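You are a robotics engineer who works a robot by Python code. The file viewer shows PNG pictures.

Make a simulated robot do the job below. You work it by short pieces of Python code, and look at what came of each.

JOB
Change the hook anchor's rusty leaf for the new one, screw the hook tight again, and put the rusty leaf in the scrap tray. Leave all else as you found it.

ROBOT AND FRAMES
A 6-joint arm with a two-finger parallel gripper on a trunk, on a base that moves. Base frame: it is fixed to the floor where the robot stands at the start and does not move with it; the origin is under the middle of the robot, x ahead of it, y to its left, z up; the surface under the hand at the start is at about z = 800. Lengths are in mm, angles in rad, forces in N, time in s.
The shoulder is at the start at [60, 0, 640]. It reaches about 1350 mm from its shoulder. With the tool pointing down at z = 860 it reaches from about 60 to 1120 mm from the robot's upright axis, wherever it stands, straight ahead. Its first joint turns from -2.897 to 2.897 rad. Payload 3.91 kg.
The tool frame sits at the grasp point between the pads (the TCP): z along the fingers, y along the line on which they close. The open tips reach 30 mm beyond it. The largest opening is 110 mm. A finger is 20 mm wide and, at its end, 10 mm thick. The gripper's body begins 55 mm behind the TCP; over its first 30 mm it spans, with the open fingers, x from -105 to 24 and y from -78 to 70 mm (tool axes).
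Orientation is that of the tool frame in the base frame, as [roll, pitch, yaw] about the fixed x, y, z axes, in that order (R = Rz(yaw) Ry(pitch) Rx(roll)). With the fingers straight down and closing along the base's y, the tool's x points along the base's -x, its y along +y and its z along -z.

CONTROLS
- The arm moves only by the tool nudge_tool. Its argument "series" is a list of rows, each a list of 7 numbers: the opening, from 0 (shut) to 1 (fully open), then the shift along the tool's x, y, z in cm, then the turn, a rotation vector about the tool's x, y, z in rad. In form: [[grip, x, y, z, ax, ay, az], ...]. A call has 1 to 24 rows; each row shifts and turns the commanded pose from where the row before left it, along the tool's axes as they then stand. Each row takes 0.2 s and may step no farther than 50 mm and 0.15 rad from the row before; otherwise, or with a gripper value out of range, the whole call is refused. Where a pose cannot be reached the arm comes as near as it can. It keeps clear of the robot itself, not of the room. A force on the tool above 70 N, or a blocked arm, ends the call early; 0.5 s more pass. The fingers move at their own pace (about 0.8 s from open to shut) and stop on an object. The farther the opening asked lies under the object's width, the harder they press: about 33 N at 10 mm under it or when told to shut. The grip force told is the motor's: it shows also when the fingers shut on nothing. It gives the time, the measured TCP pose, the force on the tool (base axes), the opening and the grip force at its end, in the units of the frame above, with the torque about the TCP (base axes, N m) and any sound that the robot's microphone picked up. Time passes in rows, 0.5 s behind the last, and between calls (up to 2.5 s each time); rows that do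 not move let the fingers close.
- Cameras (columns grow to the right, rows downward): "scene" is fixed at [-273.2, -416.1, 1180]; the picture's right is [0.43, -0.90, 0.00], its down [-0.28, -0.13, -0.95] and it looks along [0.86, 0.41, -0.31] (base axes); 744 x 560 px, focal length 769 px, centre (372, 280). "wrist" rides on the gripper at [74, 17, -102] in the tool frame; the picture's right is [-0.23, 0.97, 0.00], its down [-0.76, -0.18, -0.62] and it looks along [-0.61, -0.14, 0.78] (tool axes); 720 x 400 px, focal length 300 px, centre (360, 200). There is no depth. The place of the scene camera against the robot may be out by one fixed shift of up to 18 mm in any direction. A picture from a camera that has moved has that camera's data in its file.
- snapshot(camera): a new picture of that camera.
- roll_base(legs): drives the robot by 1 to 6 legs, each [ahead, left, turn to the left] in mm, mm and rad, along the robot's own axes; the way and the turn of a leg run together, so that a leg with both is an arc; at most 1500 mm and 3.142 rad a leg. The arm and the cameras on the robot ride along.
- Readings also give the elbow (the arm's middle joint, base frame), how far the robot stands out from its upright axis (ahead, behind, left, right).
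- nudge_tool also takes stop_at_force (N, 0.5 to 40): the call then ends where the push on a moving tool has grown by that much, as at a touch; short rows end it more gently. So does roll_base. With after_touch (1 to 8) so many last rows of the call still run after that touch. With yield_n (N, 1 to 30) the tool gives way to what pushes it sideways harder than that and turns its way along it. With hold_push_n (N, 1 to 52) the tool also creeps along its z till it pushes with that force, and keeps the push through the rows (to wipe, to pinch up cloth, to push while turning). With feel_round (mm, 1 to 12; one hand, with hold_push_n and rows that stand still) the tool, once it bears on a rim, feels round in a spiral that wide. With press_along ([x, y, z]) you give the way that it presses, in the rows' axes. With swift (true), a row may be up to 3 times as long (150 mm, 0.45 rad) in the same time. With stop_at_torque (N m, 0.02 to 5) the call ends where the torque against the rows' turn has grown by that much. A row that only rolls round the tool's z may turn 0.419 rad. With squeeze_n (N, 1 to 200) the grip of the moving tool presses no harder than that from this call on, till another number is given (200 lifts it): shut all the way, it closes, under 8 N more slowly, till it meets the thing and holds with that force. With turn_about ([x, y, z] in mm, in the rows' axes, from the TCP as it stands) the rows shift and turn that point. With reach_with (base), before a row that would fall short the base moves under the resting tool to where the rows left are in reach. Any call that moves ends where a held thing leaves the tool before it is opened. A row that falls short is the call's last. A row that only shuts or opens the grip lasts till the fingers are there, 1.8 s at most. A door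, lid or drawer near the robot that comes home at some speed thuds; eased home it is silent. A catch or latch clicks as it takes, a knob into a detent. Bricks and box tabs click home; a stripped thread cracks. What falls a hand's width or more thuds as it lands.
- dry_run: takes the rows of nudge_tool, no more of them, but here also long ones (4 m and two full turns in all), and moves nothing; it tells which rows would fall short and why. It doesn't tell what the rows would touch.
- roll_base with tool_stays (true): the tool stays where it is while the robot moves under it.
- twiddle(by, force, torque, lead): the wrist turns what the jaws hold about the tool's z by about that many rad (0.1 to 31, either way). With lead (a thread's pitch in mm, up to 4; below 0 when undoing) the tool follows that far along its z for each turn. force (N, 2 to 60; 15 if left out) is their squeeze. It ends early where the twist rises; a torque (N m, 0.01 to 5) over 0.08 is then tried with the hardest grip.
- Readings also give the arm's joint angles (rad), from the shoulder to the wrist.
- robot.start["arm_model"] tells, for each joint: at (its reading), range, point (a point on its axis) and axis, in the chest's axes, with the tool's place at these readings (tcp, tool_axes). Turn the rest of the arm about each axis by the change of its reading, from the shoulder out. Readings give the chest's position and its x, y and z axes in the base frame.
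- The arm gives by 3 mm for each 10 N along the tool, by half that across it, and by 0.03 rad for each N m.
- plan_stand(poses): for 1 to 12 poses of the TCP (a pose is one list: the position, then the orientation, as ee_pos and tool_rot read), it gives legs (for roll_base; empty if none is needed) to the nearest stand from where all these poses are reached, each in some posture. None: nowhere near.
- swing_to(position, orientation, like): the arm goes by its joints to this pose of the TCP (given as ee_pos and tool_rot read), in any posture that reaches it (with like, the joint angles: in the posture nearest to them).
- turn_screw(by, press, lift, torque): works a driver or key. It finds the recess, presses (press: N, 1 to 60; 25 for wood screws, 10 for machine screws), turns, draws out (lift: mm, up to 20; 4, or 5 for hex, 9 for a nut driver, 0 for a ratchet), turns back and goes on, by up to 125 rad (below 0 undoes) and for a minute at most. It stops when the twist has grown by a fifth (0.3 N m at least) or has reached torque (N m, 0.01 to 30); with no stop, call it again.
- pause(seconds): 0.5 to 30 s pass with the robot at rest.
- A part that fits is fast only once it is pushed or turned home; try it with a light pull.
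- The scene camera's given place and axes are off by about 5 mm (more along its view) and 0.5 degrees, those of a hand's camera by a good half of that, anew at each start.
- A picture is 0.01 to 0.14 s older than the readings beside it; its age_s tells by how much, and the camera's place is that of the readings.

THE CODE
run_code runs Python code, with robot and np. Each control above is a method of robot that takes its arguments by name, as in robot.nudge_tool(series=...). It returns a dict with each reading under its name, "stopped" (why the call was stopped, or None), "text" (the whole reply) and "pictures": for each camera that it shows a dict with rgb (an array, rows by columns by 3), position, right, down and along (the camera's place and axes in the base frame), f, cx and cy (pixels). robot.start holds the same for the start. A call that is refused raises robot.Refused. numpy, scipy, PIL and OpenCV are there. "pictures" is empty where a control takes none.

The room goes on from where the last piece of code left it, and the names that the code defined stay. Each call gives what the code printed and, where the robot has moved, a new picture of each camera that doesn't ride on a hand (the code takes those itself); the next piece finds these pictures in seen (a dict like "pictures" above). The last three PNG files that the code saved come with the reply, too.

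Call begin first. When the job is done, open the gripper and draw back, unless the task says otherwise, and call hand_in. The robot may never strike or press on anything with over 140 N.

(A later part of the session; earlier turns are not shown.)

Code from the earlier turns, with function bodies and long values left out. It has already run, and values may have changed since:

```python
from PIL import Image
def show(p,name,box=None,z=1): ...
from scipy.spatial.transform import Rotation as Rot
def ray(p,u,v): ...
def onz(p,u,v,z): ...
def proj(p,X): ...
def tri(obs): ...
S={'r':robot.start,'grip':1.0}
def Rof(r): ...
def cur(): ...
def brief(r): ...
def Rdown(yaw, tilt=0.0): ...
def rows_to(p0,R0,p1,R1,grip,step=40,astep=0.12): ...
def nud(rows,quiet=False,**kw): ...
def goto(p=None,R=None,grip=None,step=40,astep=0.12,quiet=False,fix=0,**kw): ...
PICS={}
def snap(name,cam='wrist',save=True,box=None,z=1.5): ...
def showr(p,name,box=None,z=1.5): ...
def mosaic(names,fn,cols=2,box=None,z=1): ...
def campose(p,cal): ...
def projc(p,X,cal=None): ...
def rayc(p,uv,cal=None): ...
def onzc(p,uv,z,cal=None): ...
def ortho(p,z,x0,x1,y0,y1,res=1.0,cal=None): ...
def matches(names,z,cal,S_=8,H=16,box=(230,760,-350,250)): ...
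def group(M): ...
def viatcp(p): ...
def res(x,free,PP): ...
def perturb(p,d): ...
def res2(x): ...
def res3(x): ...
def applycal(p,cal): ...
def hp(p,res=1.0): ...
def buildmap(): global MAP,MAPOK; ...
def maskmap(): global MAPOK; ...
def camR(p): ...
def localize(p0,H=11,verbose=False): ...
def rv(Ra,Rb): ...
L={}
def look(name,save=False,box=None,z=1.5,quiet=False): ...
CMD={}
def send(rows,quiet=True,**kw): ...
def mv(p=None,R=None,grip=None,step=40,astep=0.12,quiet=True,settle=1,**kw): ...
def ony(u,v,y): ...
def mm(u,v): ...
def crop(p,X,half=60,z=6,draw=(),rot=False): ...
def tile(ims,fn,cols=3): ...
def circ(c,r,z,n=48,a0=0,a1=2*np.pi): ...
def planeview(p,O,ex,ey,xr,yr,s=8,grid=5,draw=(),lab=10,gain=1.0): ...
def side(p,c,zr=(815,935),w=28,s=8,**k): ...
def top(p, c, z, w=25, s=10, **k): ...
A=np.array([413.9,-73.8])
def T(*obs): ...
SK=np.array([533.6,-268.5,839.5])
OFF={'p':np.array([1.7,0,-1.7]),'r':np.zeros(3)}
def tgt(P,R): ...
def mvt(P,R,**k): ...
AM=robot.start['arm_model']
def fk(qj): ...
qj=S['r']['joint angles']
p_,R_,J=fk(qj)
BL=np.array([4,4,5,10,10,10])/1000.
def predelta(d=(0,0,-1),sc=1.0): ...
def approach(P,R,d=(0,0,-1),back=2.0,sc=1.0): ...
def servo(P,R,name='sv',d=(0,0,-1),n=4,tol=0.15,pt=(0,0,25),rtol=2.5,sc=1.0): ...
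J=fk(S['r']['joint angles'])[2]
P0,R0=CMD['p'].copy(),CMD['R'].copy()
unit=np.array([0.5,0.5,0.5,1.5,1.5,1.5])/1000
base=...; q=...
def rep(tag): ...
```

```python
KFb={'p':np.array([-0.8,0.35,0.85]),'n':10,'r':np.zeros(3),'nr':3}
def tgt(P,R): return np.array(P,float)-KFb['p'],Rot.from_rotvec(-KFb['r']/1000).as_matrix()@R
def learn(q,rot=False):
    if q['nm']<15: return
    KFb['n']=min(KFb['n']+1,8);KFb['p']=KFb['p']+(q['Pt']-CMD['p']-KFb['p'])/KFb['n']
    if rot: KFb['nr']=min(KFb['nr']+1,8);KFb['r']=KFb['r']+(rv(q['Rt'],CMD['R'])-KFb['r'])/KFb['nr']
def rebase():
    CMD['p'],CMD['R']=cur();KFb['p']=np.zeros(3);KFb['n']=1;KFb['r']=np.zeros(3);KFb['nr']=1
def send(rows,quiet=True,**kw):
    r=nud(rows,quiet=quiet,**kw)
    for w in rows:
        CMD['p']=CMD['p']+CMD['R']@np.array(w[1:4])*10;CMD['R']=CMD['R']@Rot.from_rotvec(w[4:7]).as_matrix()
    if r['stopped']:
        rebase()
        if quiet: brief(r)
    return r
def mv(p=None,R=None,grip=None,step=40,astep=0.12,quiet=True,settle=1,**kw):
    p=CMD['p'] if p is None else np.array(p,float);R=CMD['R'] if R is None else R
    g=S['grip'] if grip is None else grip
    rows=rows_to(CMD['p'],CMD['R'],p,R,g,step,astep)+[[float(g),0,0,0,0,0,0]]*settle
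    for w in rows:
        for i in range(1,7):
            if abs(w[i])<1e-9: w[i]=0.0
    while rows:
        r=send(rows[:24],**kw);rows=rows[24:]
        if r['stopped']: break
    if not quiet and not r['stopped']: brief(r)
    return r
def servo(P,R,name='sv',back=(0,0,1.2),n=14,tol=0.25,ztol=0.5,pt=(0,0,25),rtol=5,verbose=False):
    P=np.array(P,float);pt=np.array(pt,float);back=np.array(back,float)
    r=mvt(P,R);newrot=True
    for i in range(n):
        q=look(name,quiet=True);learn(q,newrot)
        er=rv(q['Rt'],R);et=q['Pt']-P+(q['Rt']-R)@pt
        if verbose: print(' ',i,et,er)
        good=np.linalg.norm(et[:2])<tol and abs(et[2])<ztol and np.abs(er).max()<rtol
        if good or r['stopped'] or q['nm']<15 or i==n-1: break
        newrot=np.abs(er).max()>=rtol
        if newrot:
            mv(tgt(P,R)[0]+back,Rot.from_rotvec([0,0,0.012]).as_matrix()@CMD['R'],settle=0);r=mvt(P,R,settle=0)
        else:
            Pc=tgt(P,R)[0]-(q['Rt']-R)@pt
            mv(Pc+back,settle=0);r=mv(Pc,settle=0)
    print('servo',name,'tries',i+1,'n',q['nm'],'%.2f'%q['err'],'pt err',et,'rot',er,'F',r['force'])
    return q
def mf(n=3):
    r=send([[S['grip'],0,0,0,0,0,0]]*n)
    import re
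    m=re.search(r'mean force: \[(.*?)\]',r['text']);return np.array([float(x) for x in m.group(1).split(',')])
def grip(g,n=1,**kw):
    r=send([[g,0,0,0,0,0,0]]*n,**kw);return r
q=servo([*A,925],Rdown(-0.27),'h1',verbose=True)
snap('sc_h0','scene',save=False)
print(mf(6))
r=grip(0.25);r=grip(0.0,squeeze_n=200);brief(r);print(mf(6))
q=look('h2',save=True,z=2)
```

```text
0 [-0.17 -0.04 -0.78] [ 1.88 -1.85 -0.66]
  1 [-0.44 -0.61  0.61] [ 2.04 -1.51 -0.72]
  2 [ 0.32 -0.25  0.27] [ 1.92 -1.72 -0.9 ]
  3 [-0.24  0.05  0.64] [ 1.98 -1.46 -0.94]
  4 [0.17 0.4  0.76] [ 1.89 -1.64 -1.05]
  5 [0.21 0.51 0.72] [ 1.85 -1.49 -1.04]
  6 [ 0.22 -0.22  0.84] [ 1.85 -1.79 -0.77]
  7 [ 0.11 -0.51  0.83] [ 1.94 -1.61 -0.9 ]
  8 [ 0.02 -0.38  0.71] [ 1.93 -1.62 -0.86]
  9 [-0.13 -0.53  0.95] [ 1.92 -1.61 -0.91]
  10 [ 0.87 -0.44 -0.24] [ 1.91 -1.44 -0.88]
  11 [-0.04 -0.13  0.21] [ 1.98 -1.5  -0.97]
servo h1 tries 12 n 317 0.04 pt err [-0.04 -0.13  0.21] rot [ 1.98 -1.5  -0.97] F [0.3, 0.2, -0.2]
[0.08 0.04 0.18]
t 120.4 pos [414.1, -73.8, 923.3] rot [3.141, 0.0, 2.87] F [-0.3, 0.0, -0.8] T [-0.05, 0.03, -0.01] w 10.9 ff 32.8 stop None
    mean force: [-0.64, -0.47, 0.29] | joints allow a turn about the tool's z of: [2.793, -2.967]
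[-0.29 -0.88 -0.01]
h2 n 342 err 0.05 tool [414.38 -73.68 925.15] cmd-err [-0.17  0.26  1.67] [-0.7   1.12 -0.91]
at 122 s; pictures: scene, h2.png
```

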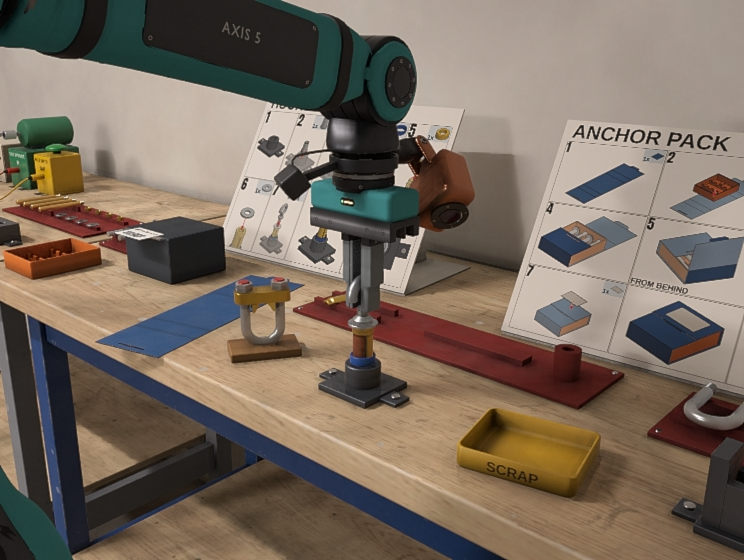

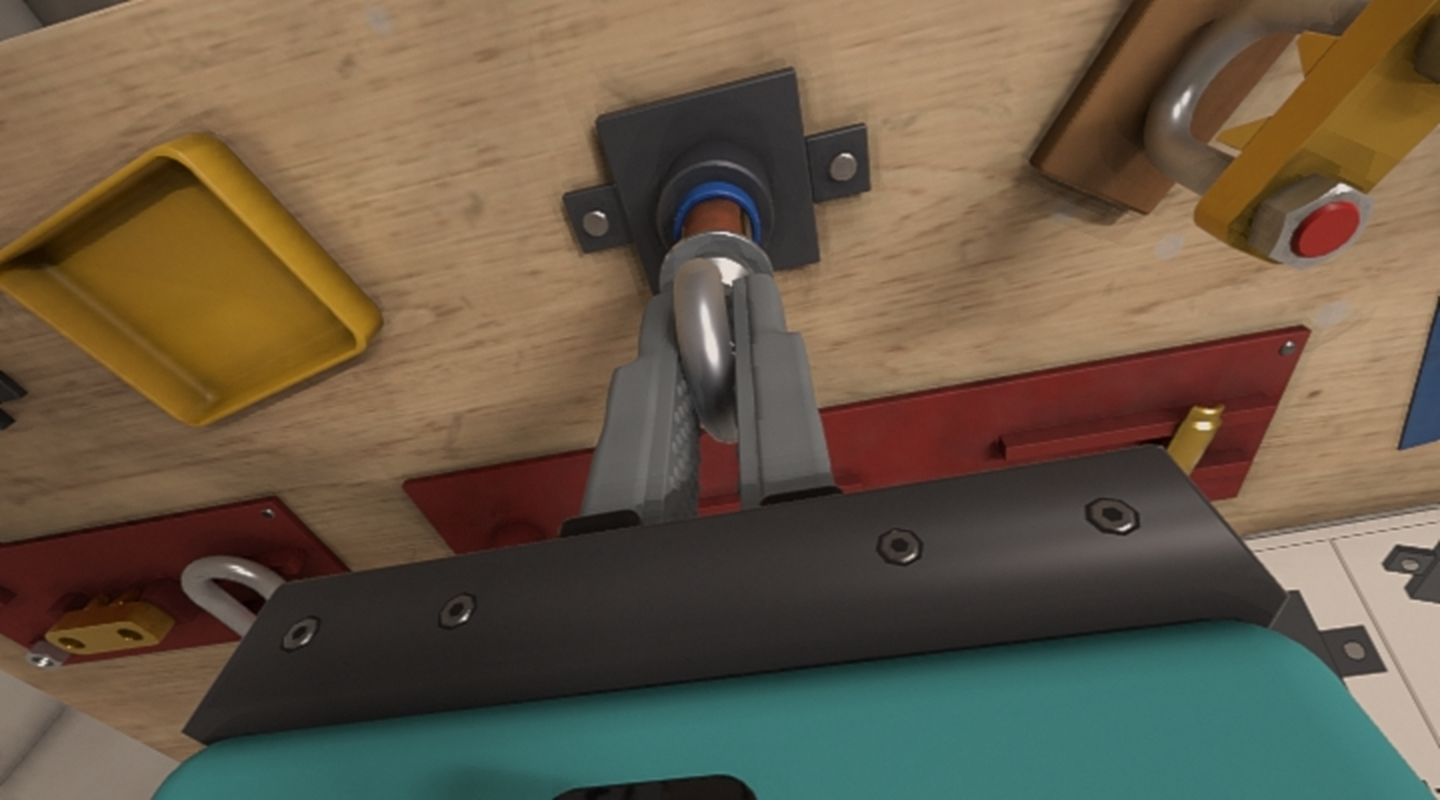

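```python
def yaw_of(R): return np.arctan2(-R[1,0],-R[0,0])
for i,d in enumerate([0.015]*8+[0.03]*4+[0.1]*3):
    r=send([[0,0,0,0,0,0,-d]])
    print(i,'cmd yaw %.3f read %.3f'%(yaw_of(CMD['R']),yaw_of(cur()[1])),'T',r['ft_torque'],'F',r['force'],'w',r['gripper_width'],[l for l in r['text'].split('\n') if 'sound' in l or 'hear' in l])
    if abs(r['ft_torque'][2])>1.2 or r['stopped']: break
q=look('h3',save=True,z=2)
```

```text
0 cmd yaw -0.255 read -0.252 T [0.01, 0.01, 0.01] F [-0.4, 1.1, -0.7] w 10.9 []
1 cmd yaw -0.240 read -0.237 T [0.08, 0.0, -0.04] F [0.2, 1.0, 0.2] w 10.9 []
2 cmd yaw -0.225 read -0.226 T [-0.07, -0.1, -0.07] F [0.6, -0.6, 0.1] w 10.9 []
3 cmd yaw -0.210 read -0.210 T [-0.03, -0.05, -0.13] F [0.9, -1.1, -0.5] w 10.9 []
4 cmd yaw -0.195 read -0.203 T [-0.04, -0.07, -0.09] F [1.3, -1.0, -0.9] w 10.9 []
5 cmd yaw -0.180 read -0.185 T [-0.14, -0.13, -0.12] F [1.1, -1.6, 0.5] w 10.9 []
6 cmd yaw -0.165 read -0.171 T [-0.12, -0.07, -0.13] F [1.1, -1.9, 0.0] w 10.9 []
7 cmd yaw -0.150 read -0.156 T [-0.02, -0.08, -0.13] F [-0.3, 0.0, -0.2] w 10.9 []
8 cmd yaw -0.120 read -0.124 T [-0.09, -0.07, -0.15] F [1.5, -1.0, -0.2] w 10.9 []
9 cmd yaw -0.090 read -0.091 T [-0.06, -0.1, -0.17] F [0.7, -0.8, 0.2] w 10.9 []
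10 cmd yaw -0.060 read -0.069 T [-0.07, -0.06, -0.18] F [1.4, -1.0, 0.3] w 10.9 []
11 cmd yaw -0.030 read -0.036 T [0.02, 0.06, -0.15] F [-0.8, 1.0, 2.7] w 10.9 []
12 cmd yaw 0.070 read 0.069 T [-0.06, -0.06, -0.18] F [0.9, -1.1, 1.6] w 10.9 []
13 cmd yaw 0.170 read 0.166 T [-0.06, -0.02, -0.13] F [1.7, -2.2, -0.9] w 10.9 []
14 cmd yaw 0.270 read 0.271 T [-0.18, -0.07, -0.16] F [1.0, -1.0, 0.2] w 10.9 []
h3 n 353 err 0.04 tool [414.28 -73.23 925.34] cmd-err [-0.27  0.71  1.86] [-7.6   1.61 -4.54]
at 130 s; pictures: scene, h3.png
```

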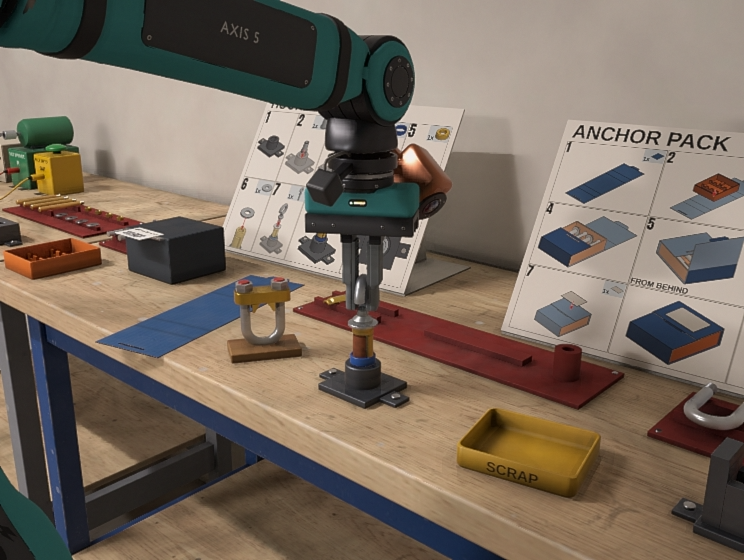

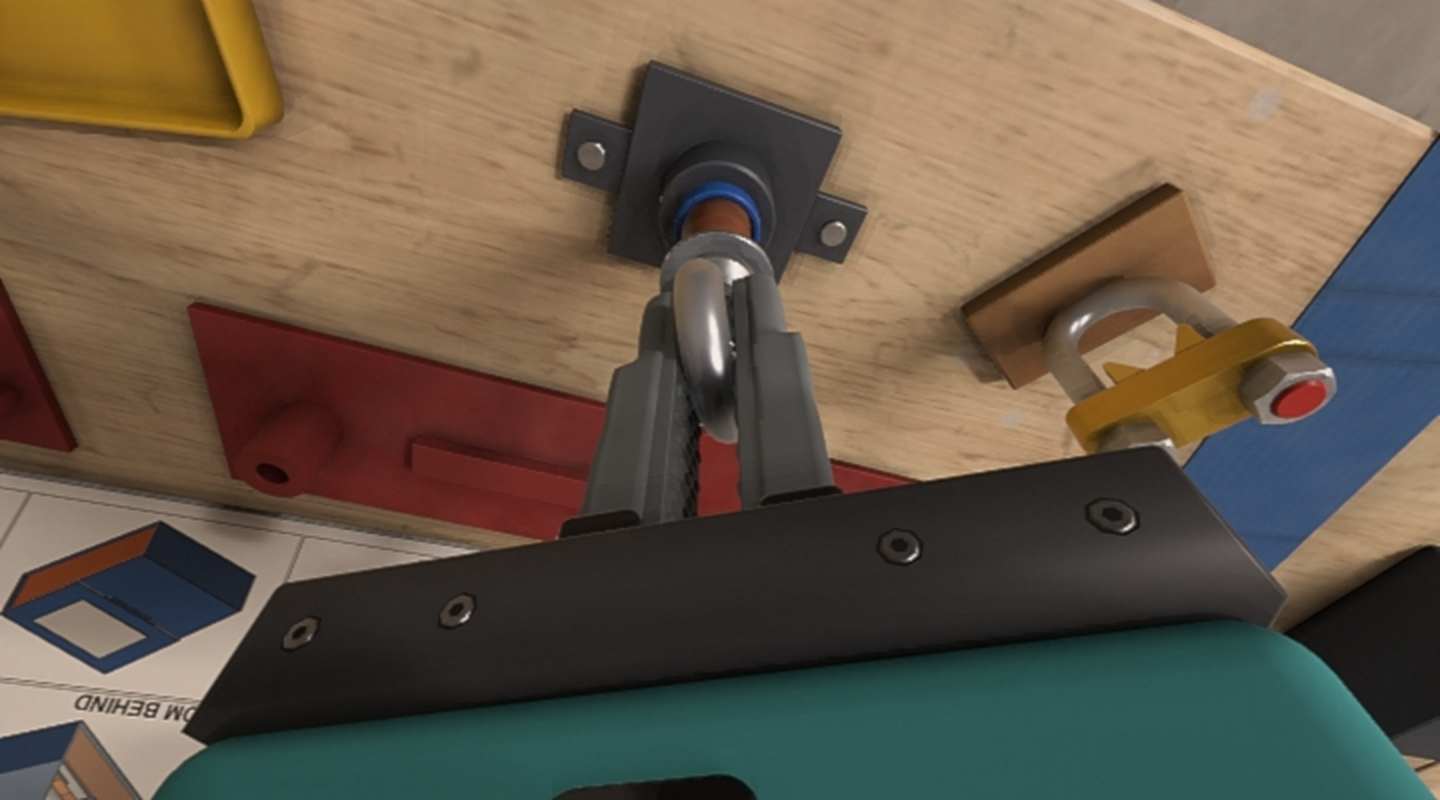

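```python
snap('sc_h3','scene',save=False)
def sc(n,box=(330,290,400,400),z=7):
    return Image.fromarray(PICS[n]['rgb']).crop(box).resize(((box[2]-box[0])*z,(box[3]-box[1])*z),Image.BICUBIC)
tile([sc('sc_h0'),sc('sc_h3')],'m.png')
tile([top(L[n],A,843,w=22,s=12,gain=1.4) for n in ['h1','h2','h3']],'m2.png')
```

```text
at 130 s; pictures: m.png, m2.png
```

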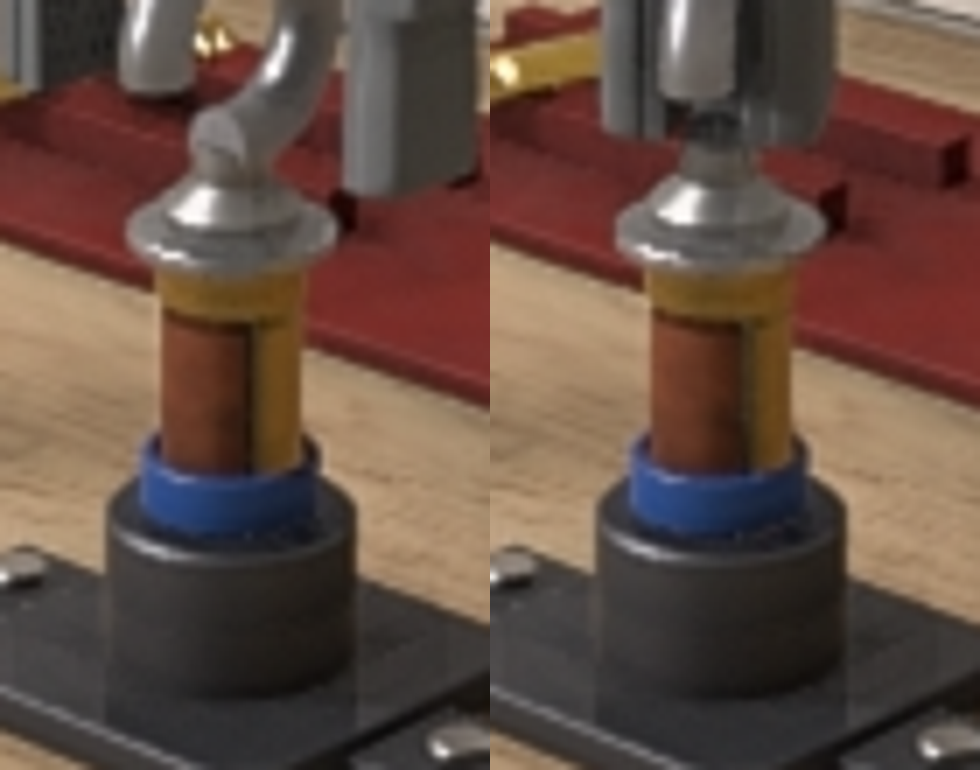

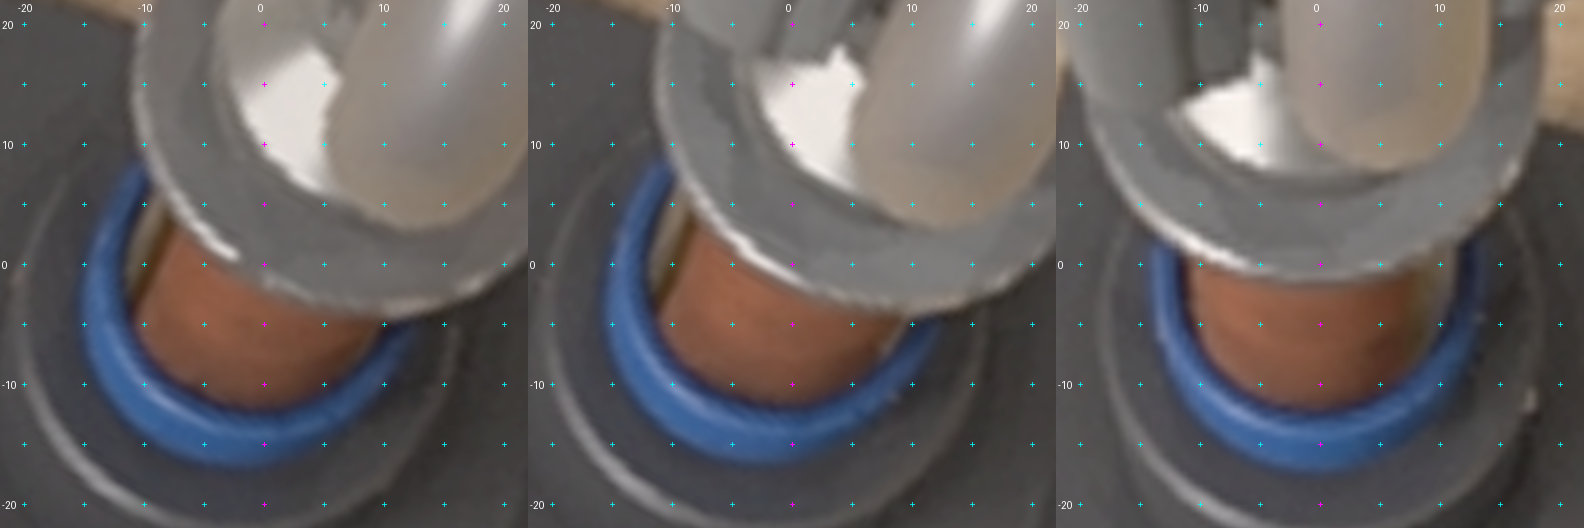

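```python
Y1=-0.27+np.pi/2;Y0=Y1-np.pi
def extra(r): return [l for l in r['text'].split('\n') if not l.startswith(('time','ee_pos','tool_rot','force:','ft_torque','gripper_width','finger_force','joint angles','elbow','robot x','stands out','chest','mean force','joints allow'))]
def turn(d,g,dz=0.0,step=0.35,**kw):
    # d: change of yaw (anticlockwise from above positive); dz: rise in mm
    n=int(np.ceil(abs(d)/step))
    return send([[g,0,0,-dz/n/10,0,0,-d/n]]*n,**kw)
def st(r,tag=''): print(tag,'yaw %.2f z %.2f'%(yaw_of(CMD['R']),CMD['p'][2]+KFb['p'][2]),'T',r['ft_torque'],'F',r['force'],'w',r['gripper_width'],r['stopped'] or '',extra(r) or '')
for k in range(3):
    r=turn((Y1-yaw_of(CMD['R']))/(3-k),0,dz=0.08);st(r)
TURNED=np.pi/2
def stroke(dz,parts=2):
    global TURNED
    grip(0.55);turn(-np.pi,0.55,step=0.41);grip(0.2);r=grip(0.0);st(r,'grip')
    for k in range(parts):
        r=turn(np.pi/parts,0,dz=dz/parts);st(r)
    TURNED+=np.pi
snap('sc_u0','scene',save=False);look('u0')
stroke(0.6,4);snap('sc_u1','scene',save=False);look('u1')
stroke(0.6,2);snap('sc_u2','scene',save=False);look('u2')
tile([sc(n,(335,290,395,375),7) for n in ['sc_h0','sc_u0','sc_u1','sc_u2']],'m.png',cols=4)
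tile([side(L[n],A,zr=(825,915),s=9) for n in ['u0','u1','u2']],'m2.png')
```

```text
yaw 0.61 z 925.11 T [-0.2, -0.15, -0.09] F [1.1, -2.9, -0.3] w 10.9  
 yaw 0.96 z 925.19 T [-0.07, -0.07, -0.07] F [0.1, -1.1, -1.1] w 10.9  
 yaw 1.30 z 925.27 T [-0.05, -0.07, -0.05] F [0.8, -1.3, 3.5] w 10.9  
u0 n 297 err 0.04 tool [413.69 -72.92 925.52] cmd-err [-0.86  1.02  1.8 ] [-7.46 -4.24 -5.77]
grip yaw -1.84 z 925.27 T [-0.04, -0.16, 0.01] F [1.7, -1.2, 1.9] w 10.7  
 yaw -1.06 z 925.42 T [-0.07, -0.08, 0.0] F [0.8, -0.8, 3.6] w 10.7  
 yaw -0.27 z 925.57 T [0.12, 0.0, 0.01] F [0.1, 0.0, 3.1] w 10.7  
 yaw 0.52 z 925.72 T [-0.04, -0.1, -0.03] F [0.9, -1.7, 3.0] w 10.7  
 yaw 1.30 z 925.87 T [-0.06, -0.07, -0.02] F [0.6, -1.7, 4.8] w 10.7  
u1 n 298 err 0.04 tool [413.5  -73.14 926.48] cmd-err [-1.05  0.8   2.16] [-4.32 -4.6   2.02]
grip yaw -1.84 z 925.87 T [-0.01, -0.05, 0.02] F [0.4, -0.8, 0.1] w 10.8  
 yaw -0.27 z 926.17 T [-0.09, 0.11, -0.04] F [-1.4, -1.0, 1.0] w 10.8  
 yaw 1.30 z 926.47 T [-0.17, -0.14, -0.05] F [1.2, -1.9, 0.2] w 10.8  
u2 n 297 err 0.04 tool [413.96 -73.18 926.  ] cmd-err [-0.6   0.76  1.08] [-7.47  0.23  0.81]
view az 59.4 right [ 0.86 -0.51  0.  ] elev at 870 63.7
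view az 60.0 right [ 0.87 -0.5   0.  ] elev at 870 63.6
view az 60.4 right [ 0.87 -0.49  0.  ] elev at 870 63.8
at 148 s; pictures: scene, m.png, m2.png
```

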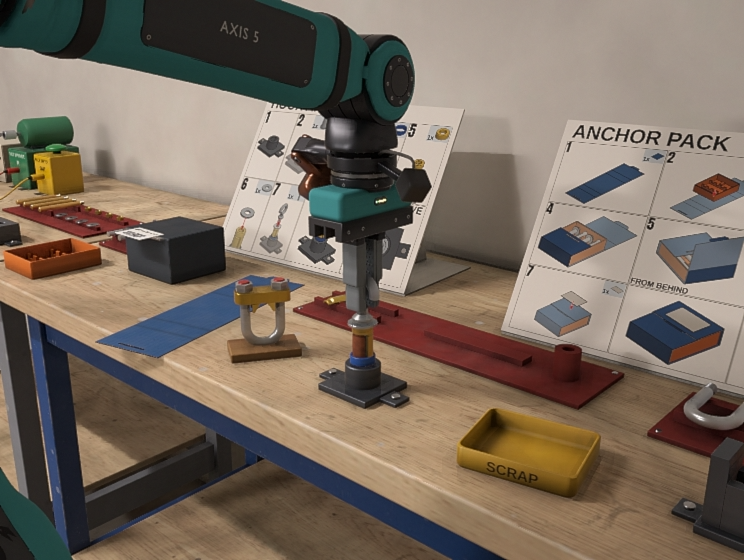

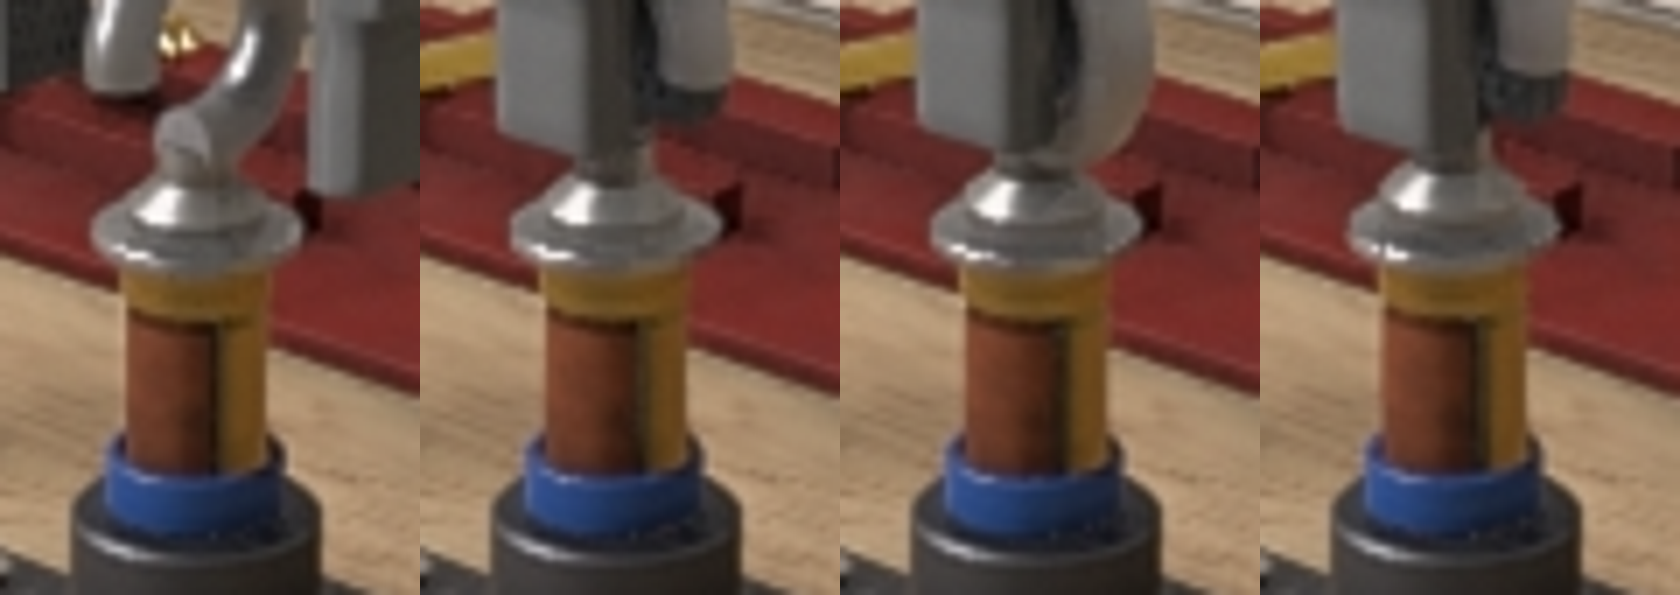

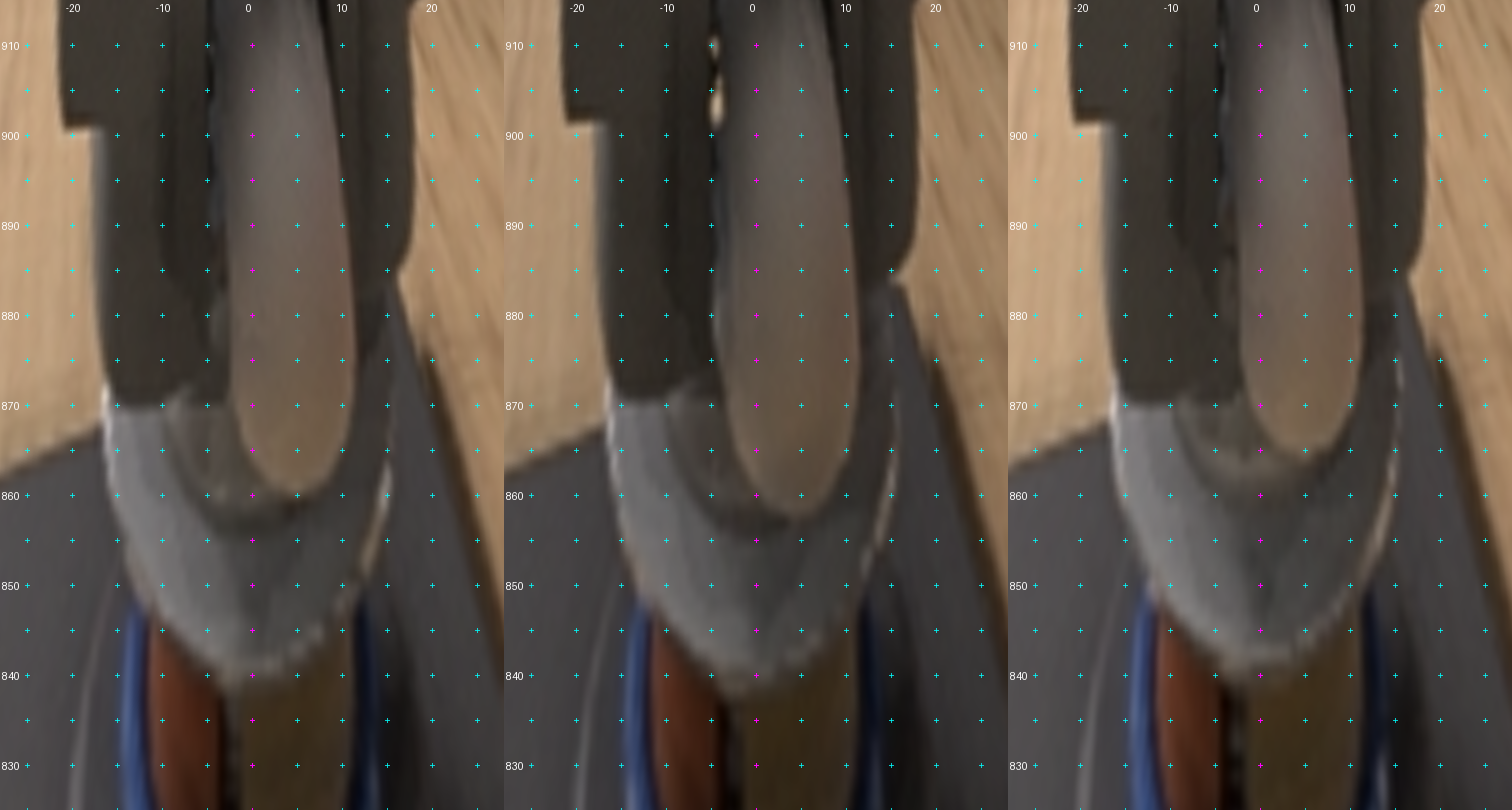

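```python
def collar_v(n):
    g=PICS[n]['rgb'].astype(float).min(2)[285:325,356:364]
    w=np.clip(g-190,0,None).sum(1)
    k=np.convolve(w,np.ones(5),'same').argmax();s=slice(max(k-4,0),k+5)
    return 285+(w[s]*np.arange(40)[s]).sum()/(w[s].sum()+1e-9)
print([round(collar_v(n),2) for n in ['sc_h0','sc_u0','sc_u1','sc_u2']])
def stroke(dz,parts=1,v=False):
    global TURNED
    grip(0.55);turn(-np.pi,0.55,step=0.41);grip(0.2);r=grip(0.0)
    if v: st(r,'grip')
    for k in range(parts):
        r=turn(np.pi/parts,0,dz=dz/parts);st(r)
    TURNED+=np.pi
    return r
mv(CMD['p']+[0,-0.3,0],settle=0)
NU=2
for i in range(6):
    r=stroke(0.75);NU+=1;snap(f'sc_u{NU}','scene',save=False);print(NU,'turns %.2f'%(TURNED/2/np.pi),'collar v %.2f'%collar_v(f'sc_u{NU}'))
    if r['stopped'] or np.linalg.norm(r['force'])>12: break
tile([sc(f'sc_u{k}',(340,285,390,375),5) for k in range(NU-5,NU+1)],'m.png',cols=6)
```

```text
[np.float64(319.22), np.float64(319.19), np.float64(318.35), np.float64(317.34)]
 yaw 1.30 z 927.22 T [-0.04, -0.06, 0.0] F [0.1, 0.0, -1.3] w 10.5  
3 turns 1.75 collar v 316.84
 yaw 1.30 z 927.97 T [-0.07, -0.1, -0.02] F [1.4, -0.7, -1.0] w 10.6  
4 turns 2.25 collar v 316.37
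 yaw 1.30 z 928.72 T [0.09, 0.06, -0.04] F [-0.4, 0.7, 0.2] w 10.9  
5 turns 2.75 collar v 315.46
 yaw 1.30 z 929.47 T [-0.1, -0.07, 0.0] F [-0.3, -1.2, 0.6] w 10.6  
6 turns 3.25 collar v 314.50
 yaw 1.30 z 930.22 T [0.09, -0.01, 0.01] F [-0.1, 0.9, -0.6] w 10.9  
7 turns 3.75 collar v 313.90
 yaw 1.30 z 930.97 T [0.08, 0.02, -0.02] F [0.4, 0.6, 0.0] w 10.6  
8 turns 4.25 collar v 312.93
at 188 s; pictures: scene, m.png
```

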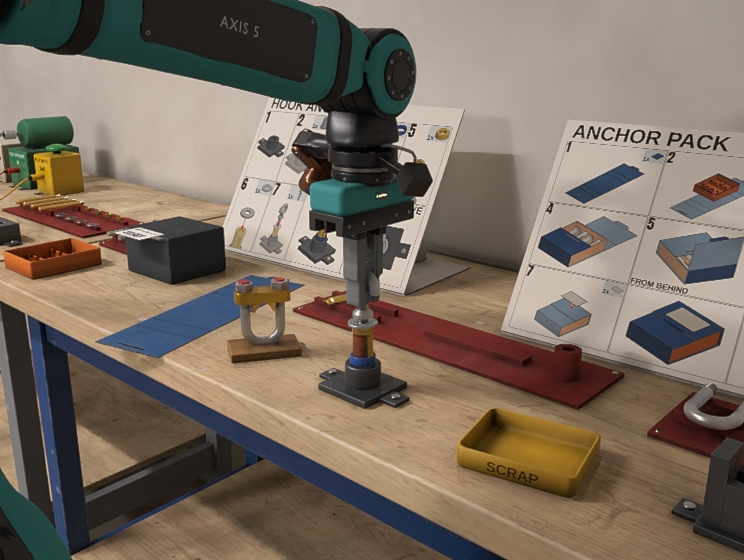

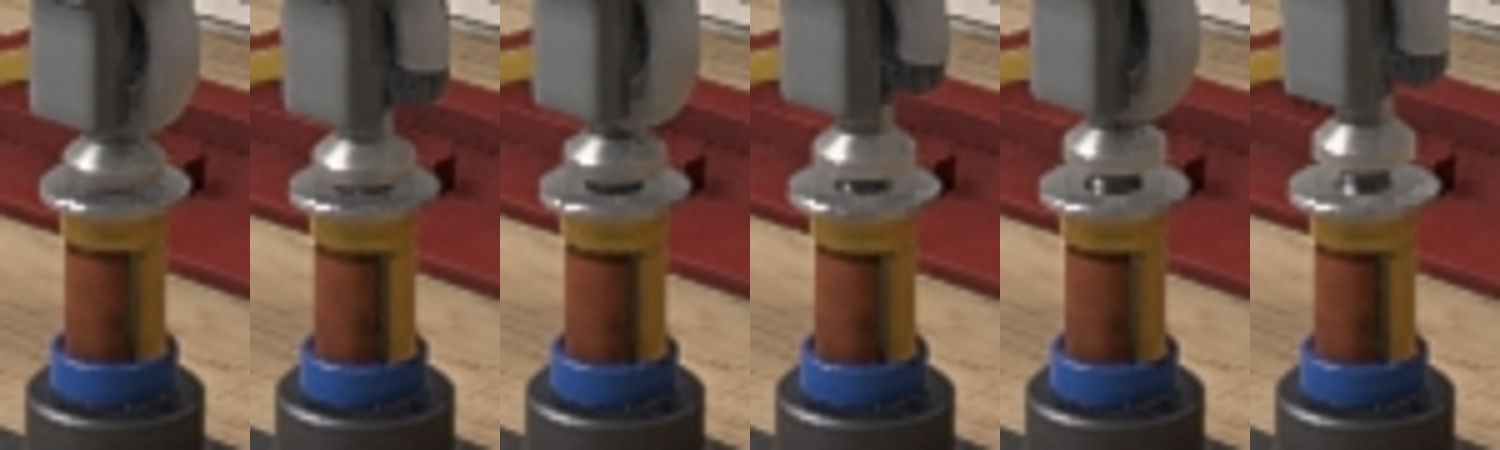

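```python
def stroke(dz):
    global TURNED,NU
    grip(0.55);snap('tmp','scene',save=False);v0=collar_v('tmp')
    turn(-np.pi,0.55,step=0.41);grip(0.2);r=grip(0.0)
    r=turn(np.pi,0,dz=dz);TURNED+=np.pi
    NU+=1;snap(f'sc_u{NU}','scene',save=False);v1=collar_v(f'sc_u{NU}')
    st(r,'%d turns %.2f v open %.2f after %.2f'%(NU,TURNED/2/np.pi,v0,v1))
    return r,v0,v1
vprev=collar_v(f'sc_u{NU}')
for i in range(6):
    r,v0,v1=stroke(0.75)
    if r['stopped'] or np.linalg.norm(r['force'])>12 or v0-vprev>0.6: break
    vprev=v1
tile([sc(f'sc_u{k}',(340,285,390,375),5) for k in range(NU-5,NU+1)],'m.png',cols=6)
```

```text
9 turns 4.75 v open 300.81 after 312.48 yaw 1.30 z 931.72 T [0.08, 0.02, -0.01] F [1.0, 0.0, 0.5] w 10.6  
10 turns 5.25 v open 312.02 after 312.12 yaw 1.30 z 932.47 T [0.03, -0.03, 0.03] F [-0.1, 1.4, 0.6] w 10.4  
11 turns 5.75 v open 299.68 after 311.50 yaw 1.30 z 933.22 T [0.03, -0.05, -0.02] F [0.0, 0.7, 0.6] w 10.5  
12 turns 6.25 v open 311.36 after 311.51 yaw 1.30 z 933.97 T [0.02, -0.01, 0.03] F [0.0, 0.3, -0.9] w 10.6  
13 turns 6.75 v open 299.51 after 310.53 yaw 1.30 z 934.72 T [0.01, -0.02, 0.0] F [-0.8, 0.3, 0.7] w 10.4  
14 turns 7.25 v open 311.36 after 311.25 yaw 1.30 z 935.47 T [0.0, 0.02, 0.01] F [0.0, 0.0, -1.3] w 10.7
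at 227 s; pictures: scene, m.png
```

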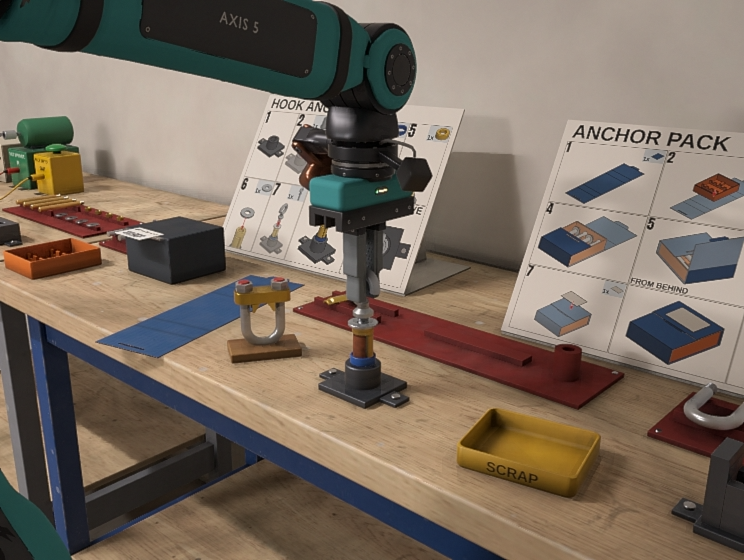

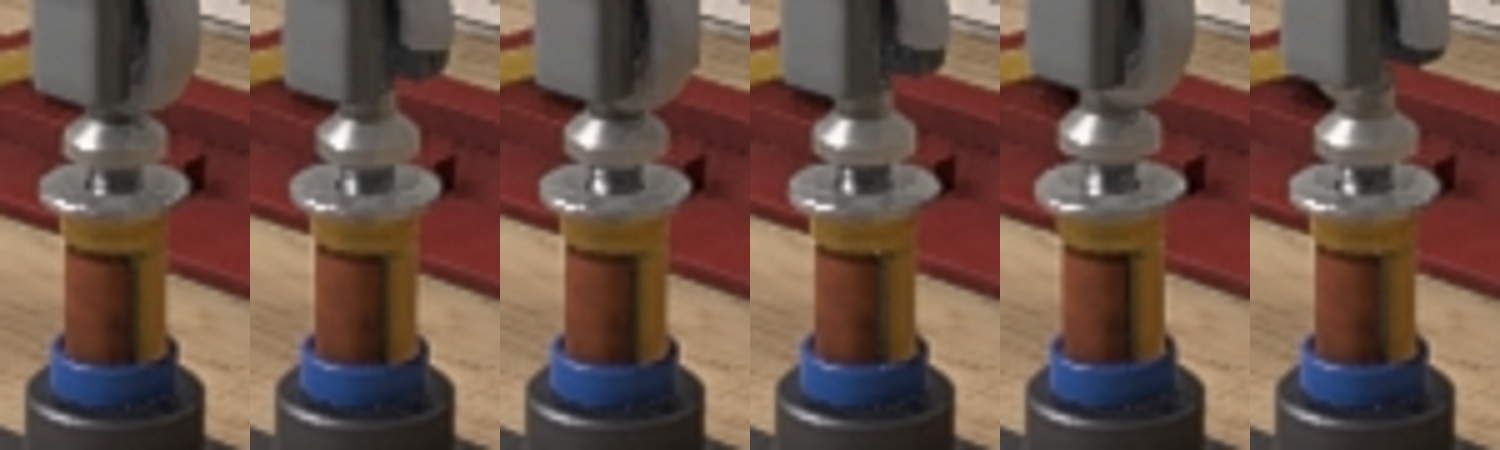

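```python
q=look('lift0');print(q['Pt'])
ims=[]
for i,dz in enumerate([3,5,8,10]):
    r=mv(CMD['p']+[0,0,dz],step=2,settle=0);snap(f'sc_l{i}','scene',save=False);q=look(f'lift{i+1}');st(r)
    if np.linalg.norm(r['force'])>4: break
tile([sc(f'sc_l{k}',(335,255,395,385),6) for k in range(i+1)],'m.png',cols=6)
```

```text
lift0 n 312 err 0.04 tool [414.02 -73.44 936.36] cmd-err [-0.53  0.8   2.44] [-2.76  1.37 -5.48]
[414.02 -73.44 936.36]
lift1 n 318 err 0.04 tool [413.75 -73.13 938.78] cmd-err [-0.8   1.11  1.86] [-2.33  2.02 -2.77]
 yaw 1.30 z 938.47 T [0.0, 0.0, -0.01] F [-0.4, 0.0, -0.6] w 10.7  
lift2 n 329 err 0.04 tool [413.98 -74.02 944.57] cmd-err [-0.57  0.22  2.65] [-2.41  2.34 -3.32]
 yaw 1.30 z 943.47 T [-0.01, 0.01, 0.01] F [-0.4, -0.8, -1.4] w 10.7  
lift3 n 339 err 0.04 tool [414.46 -73.75 952.5 ] cmd-err [-0.09  0.49  2.57] [-2.38  1.88 -3.47]
 yaw 1.30 z 951.47 T [0.02, 0.03, -0.03] F [0.2, 0.2, -0.6] w 10.7  
lift4 n 348 err 0.05 tool [414.15 -73.54 962.22] cmd-err [-0.4   0.7   2.29] [-2.39  2.21 -3.33]
 yaw 1.30 z 961.47 T [0.03, 0.0, 0.01] F [-1.0, 0.6, -0.1] w 10.7
at 231 s; pictures: scene, m.png
```

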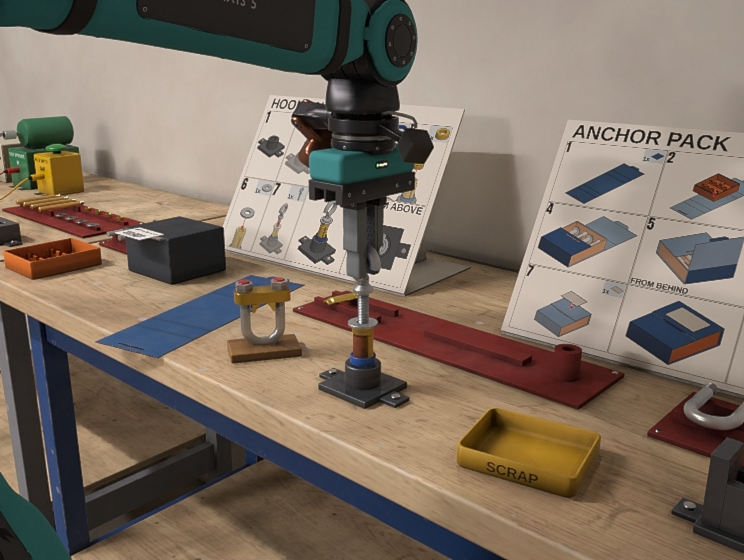

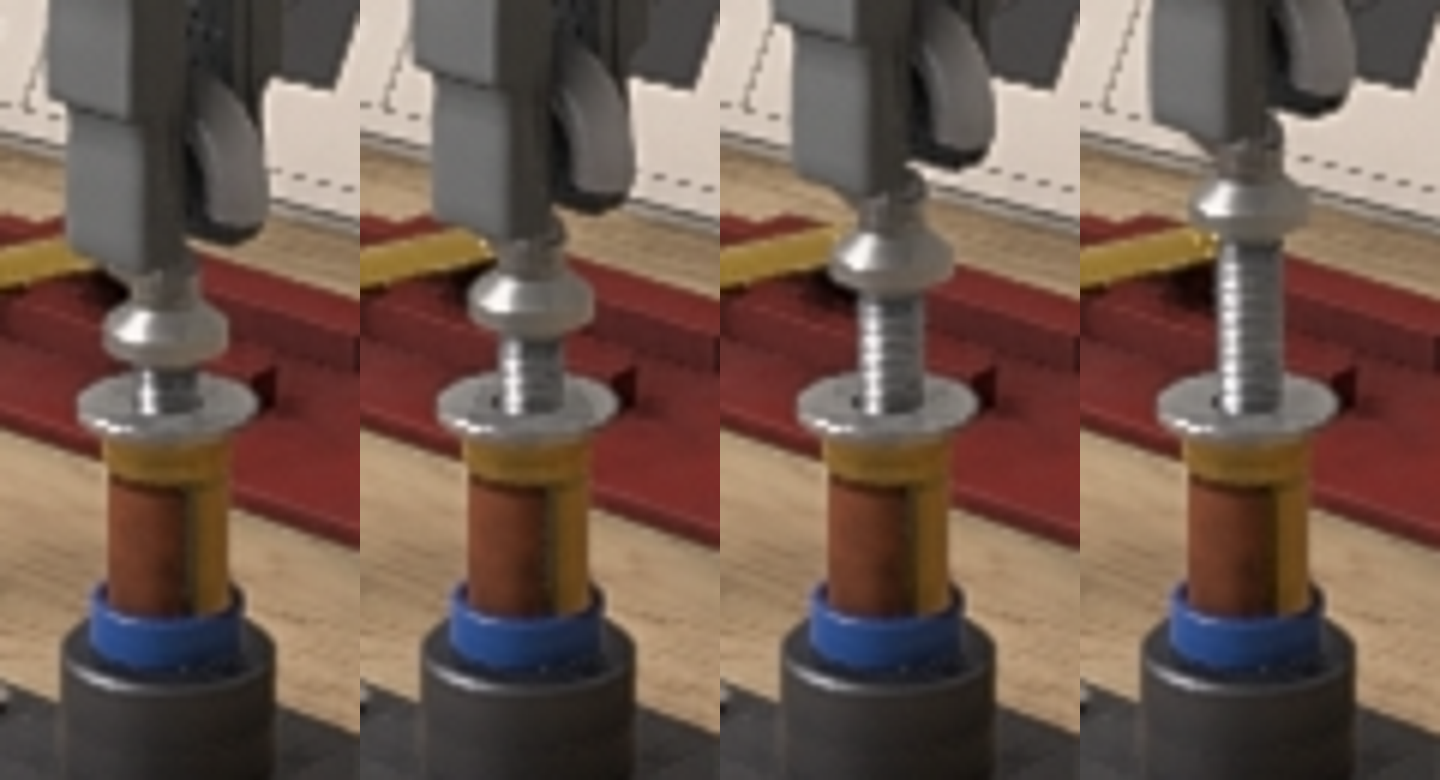

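```python
KFb['p']=np.array([-0.45,0.65,2.3]);KFb['n']=4
ims=[]
for i,dz in enumerate([8,8,8,8]):
    r=mv(CMD['p']+[0,0,dz],step=2,settle=0);snap(f'sc_m{i}','scene',save=False);q=look(f'liftb{i}');learn(q);st(r)
    if np.linalg.norm(r['force'])>4: break
tile([sc(f'sc_m{k}',(335,235,395,365),6) for k in range(i+1)],'m.png',cols=6)
show(q,'w.png',(260,40,460,240),4)
```

```text
liftb0 n 359 err 0.04 tool [414.08 -73.25 970.97] cmd-err [-0.47  0.99  3.05] [-2.33  1.8  -3.33]
 yaw 1.30 z 970.37 T [-0.03, -0.02, -0.01] F [0.3, 0.5, -1.3] w 10.7  
liftb1 n 362 err 0.04 tool [413.93 -73.33 978.44] cmd-err [-0.62  0.91  2.52] [-2.3   2.4  -3.32]
 yaw 1.30 z 978.38 T [0.02, 0.0, 0.03] F [0.3, 0.0, -1.5] w 10.7  
liftb2 n 368 err 0.04 tool [414.16 -73.88 985.98] cmd-err [-0.39  0.36  2.05] [-2.36  1.58 -3.3 ]
 yaw 1.30 z 986.33 T [-0.03, 0.0, 0.02] F [0.0, 0.3, -1.9] w 10.7  
liftb3 n 377 err 0.04 tool [413.67 -73.37 994.09] cmd-err [-0.88  0.87  2.17] [-2.22  2.4  -3.28]
 yaw 1.30 z 994.30 T [0.03, 0.0, 0.01] F [-0.3, -0.2, -1.2] w 10.7
at 236 s; pictures: scene, m.png, w.png
```

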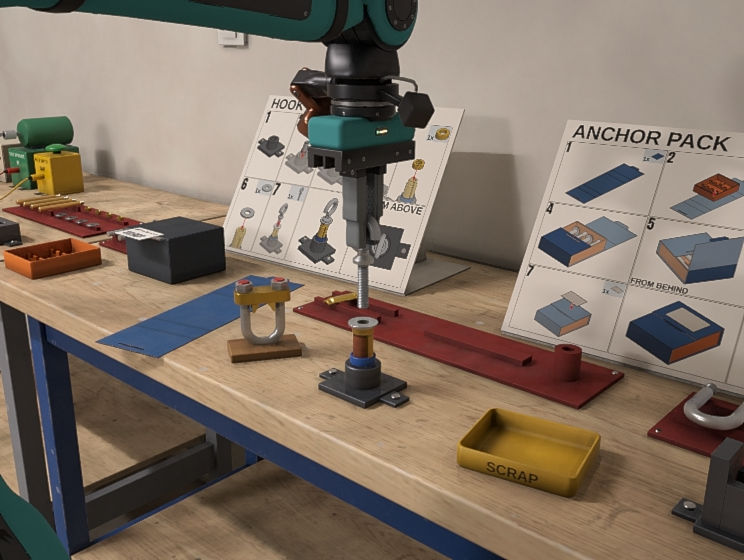

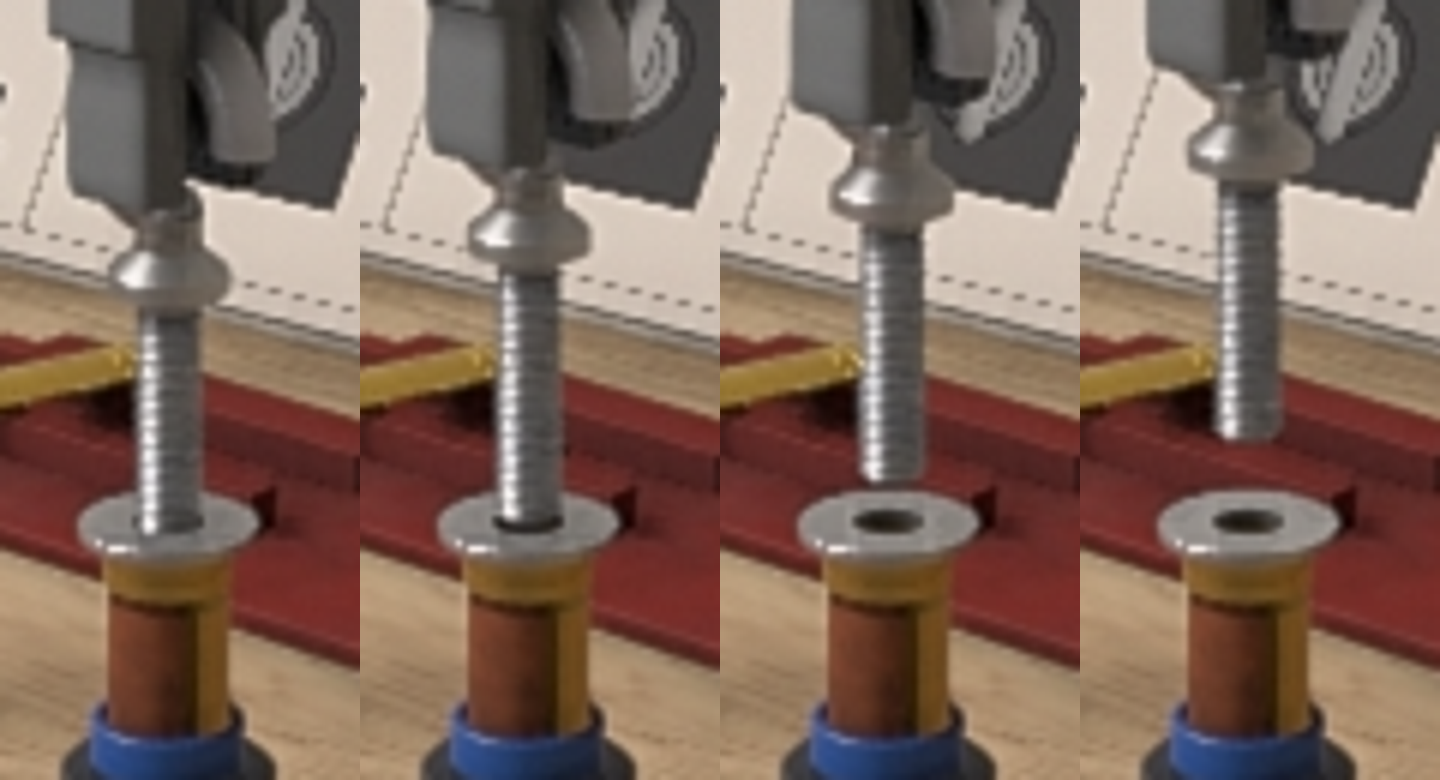

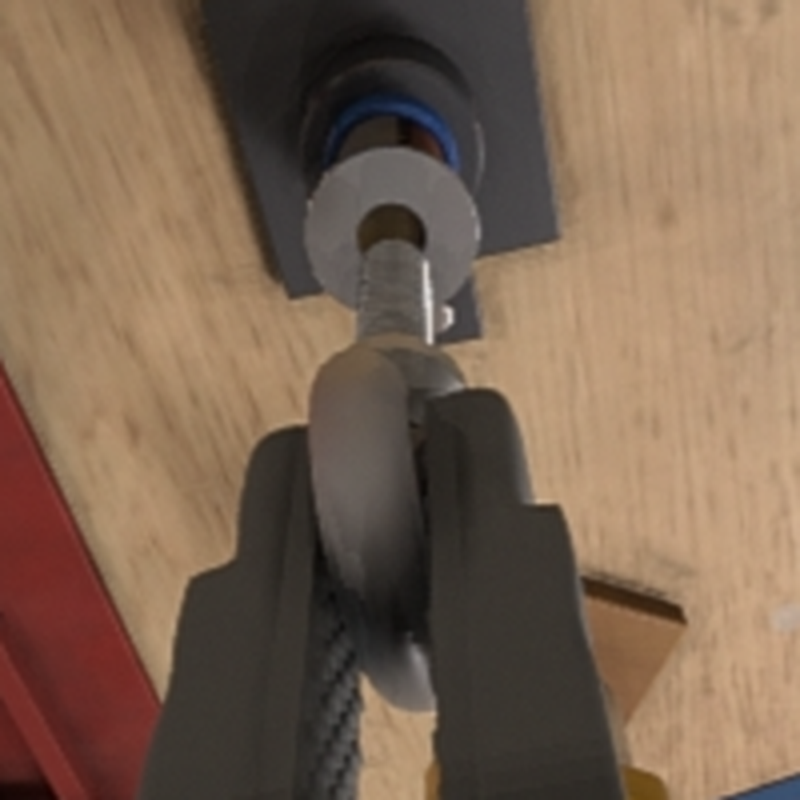

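```python
def toolpts(q,P): return q['Pt']+np.atleast_2d(P)@q['Rt'].T
def tcirc(r,z,c=(0,0),n=40): 
    a=np.linspace(0,2*np.pi,n);return np.stack([c[0]+r*np.cos(a),c[1]+r*np.sin(a),np.full(n,z)],-1)
qa=L['liftb3']
im1=top(qa,A,877.7,w=20,s=14,draw=[(toolpts(qa,tcirc(5.4,99.5)),'red'),(toolpts(qa,tcirc(5.4,70)),'yellow')],gain=1.3)
mvt([*SK[:2],1000],Rdown(Y1),step=25)
q=servo([*SK[:2],946],Rdown(Y1),'sk0',pt=(0,0,100),tol=0.4)
im2=top(q,SK[:2],839.5,w=20,s=14,draw=[(toolpts(q,tcirc(5.4,99.5)),'red'),(circ(SK,15,839.5),'lime')],gain=1.5)
tile([im1,im2],'m.png')
snap('sc_sk','scene',save=False);sc('sc_sk',(535,290,605,390),7).save('m2.png')
```

```text
servo sk0 tries 14 n 174 0.08 pt err [-0.22 -0.63 -0.32] rot [-1.02  2.85 -3.32] F [0.3, 0.8, -0.8]
at 251 s; pictures: scene, m.png, m2.png
```

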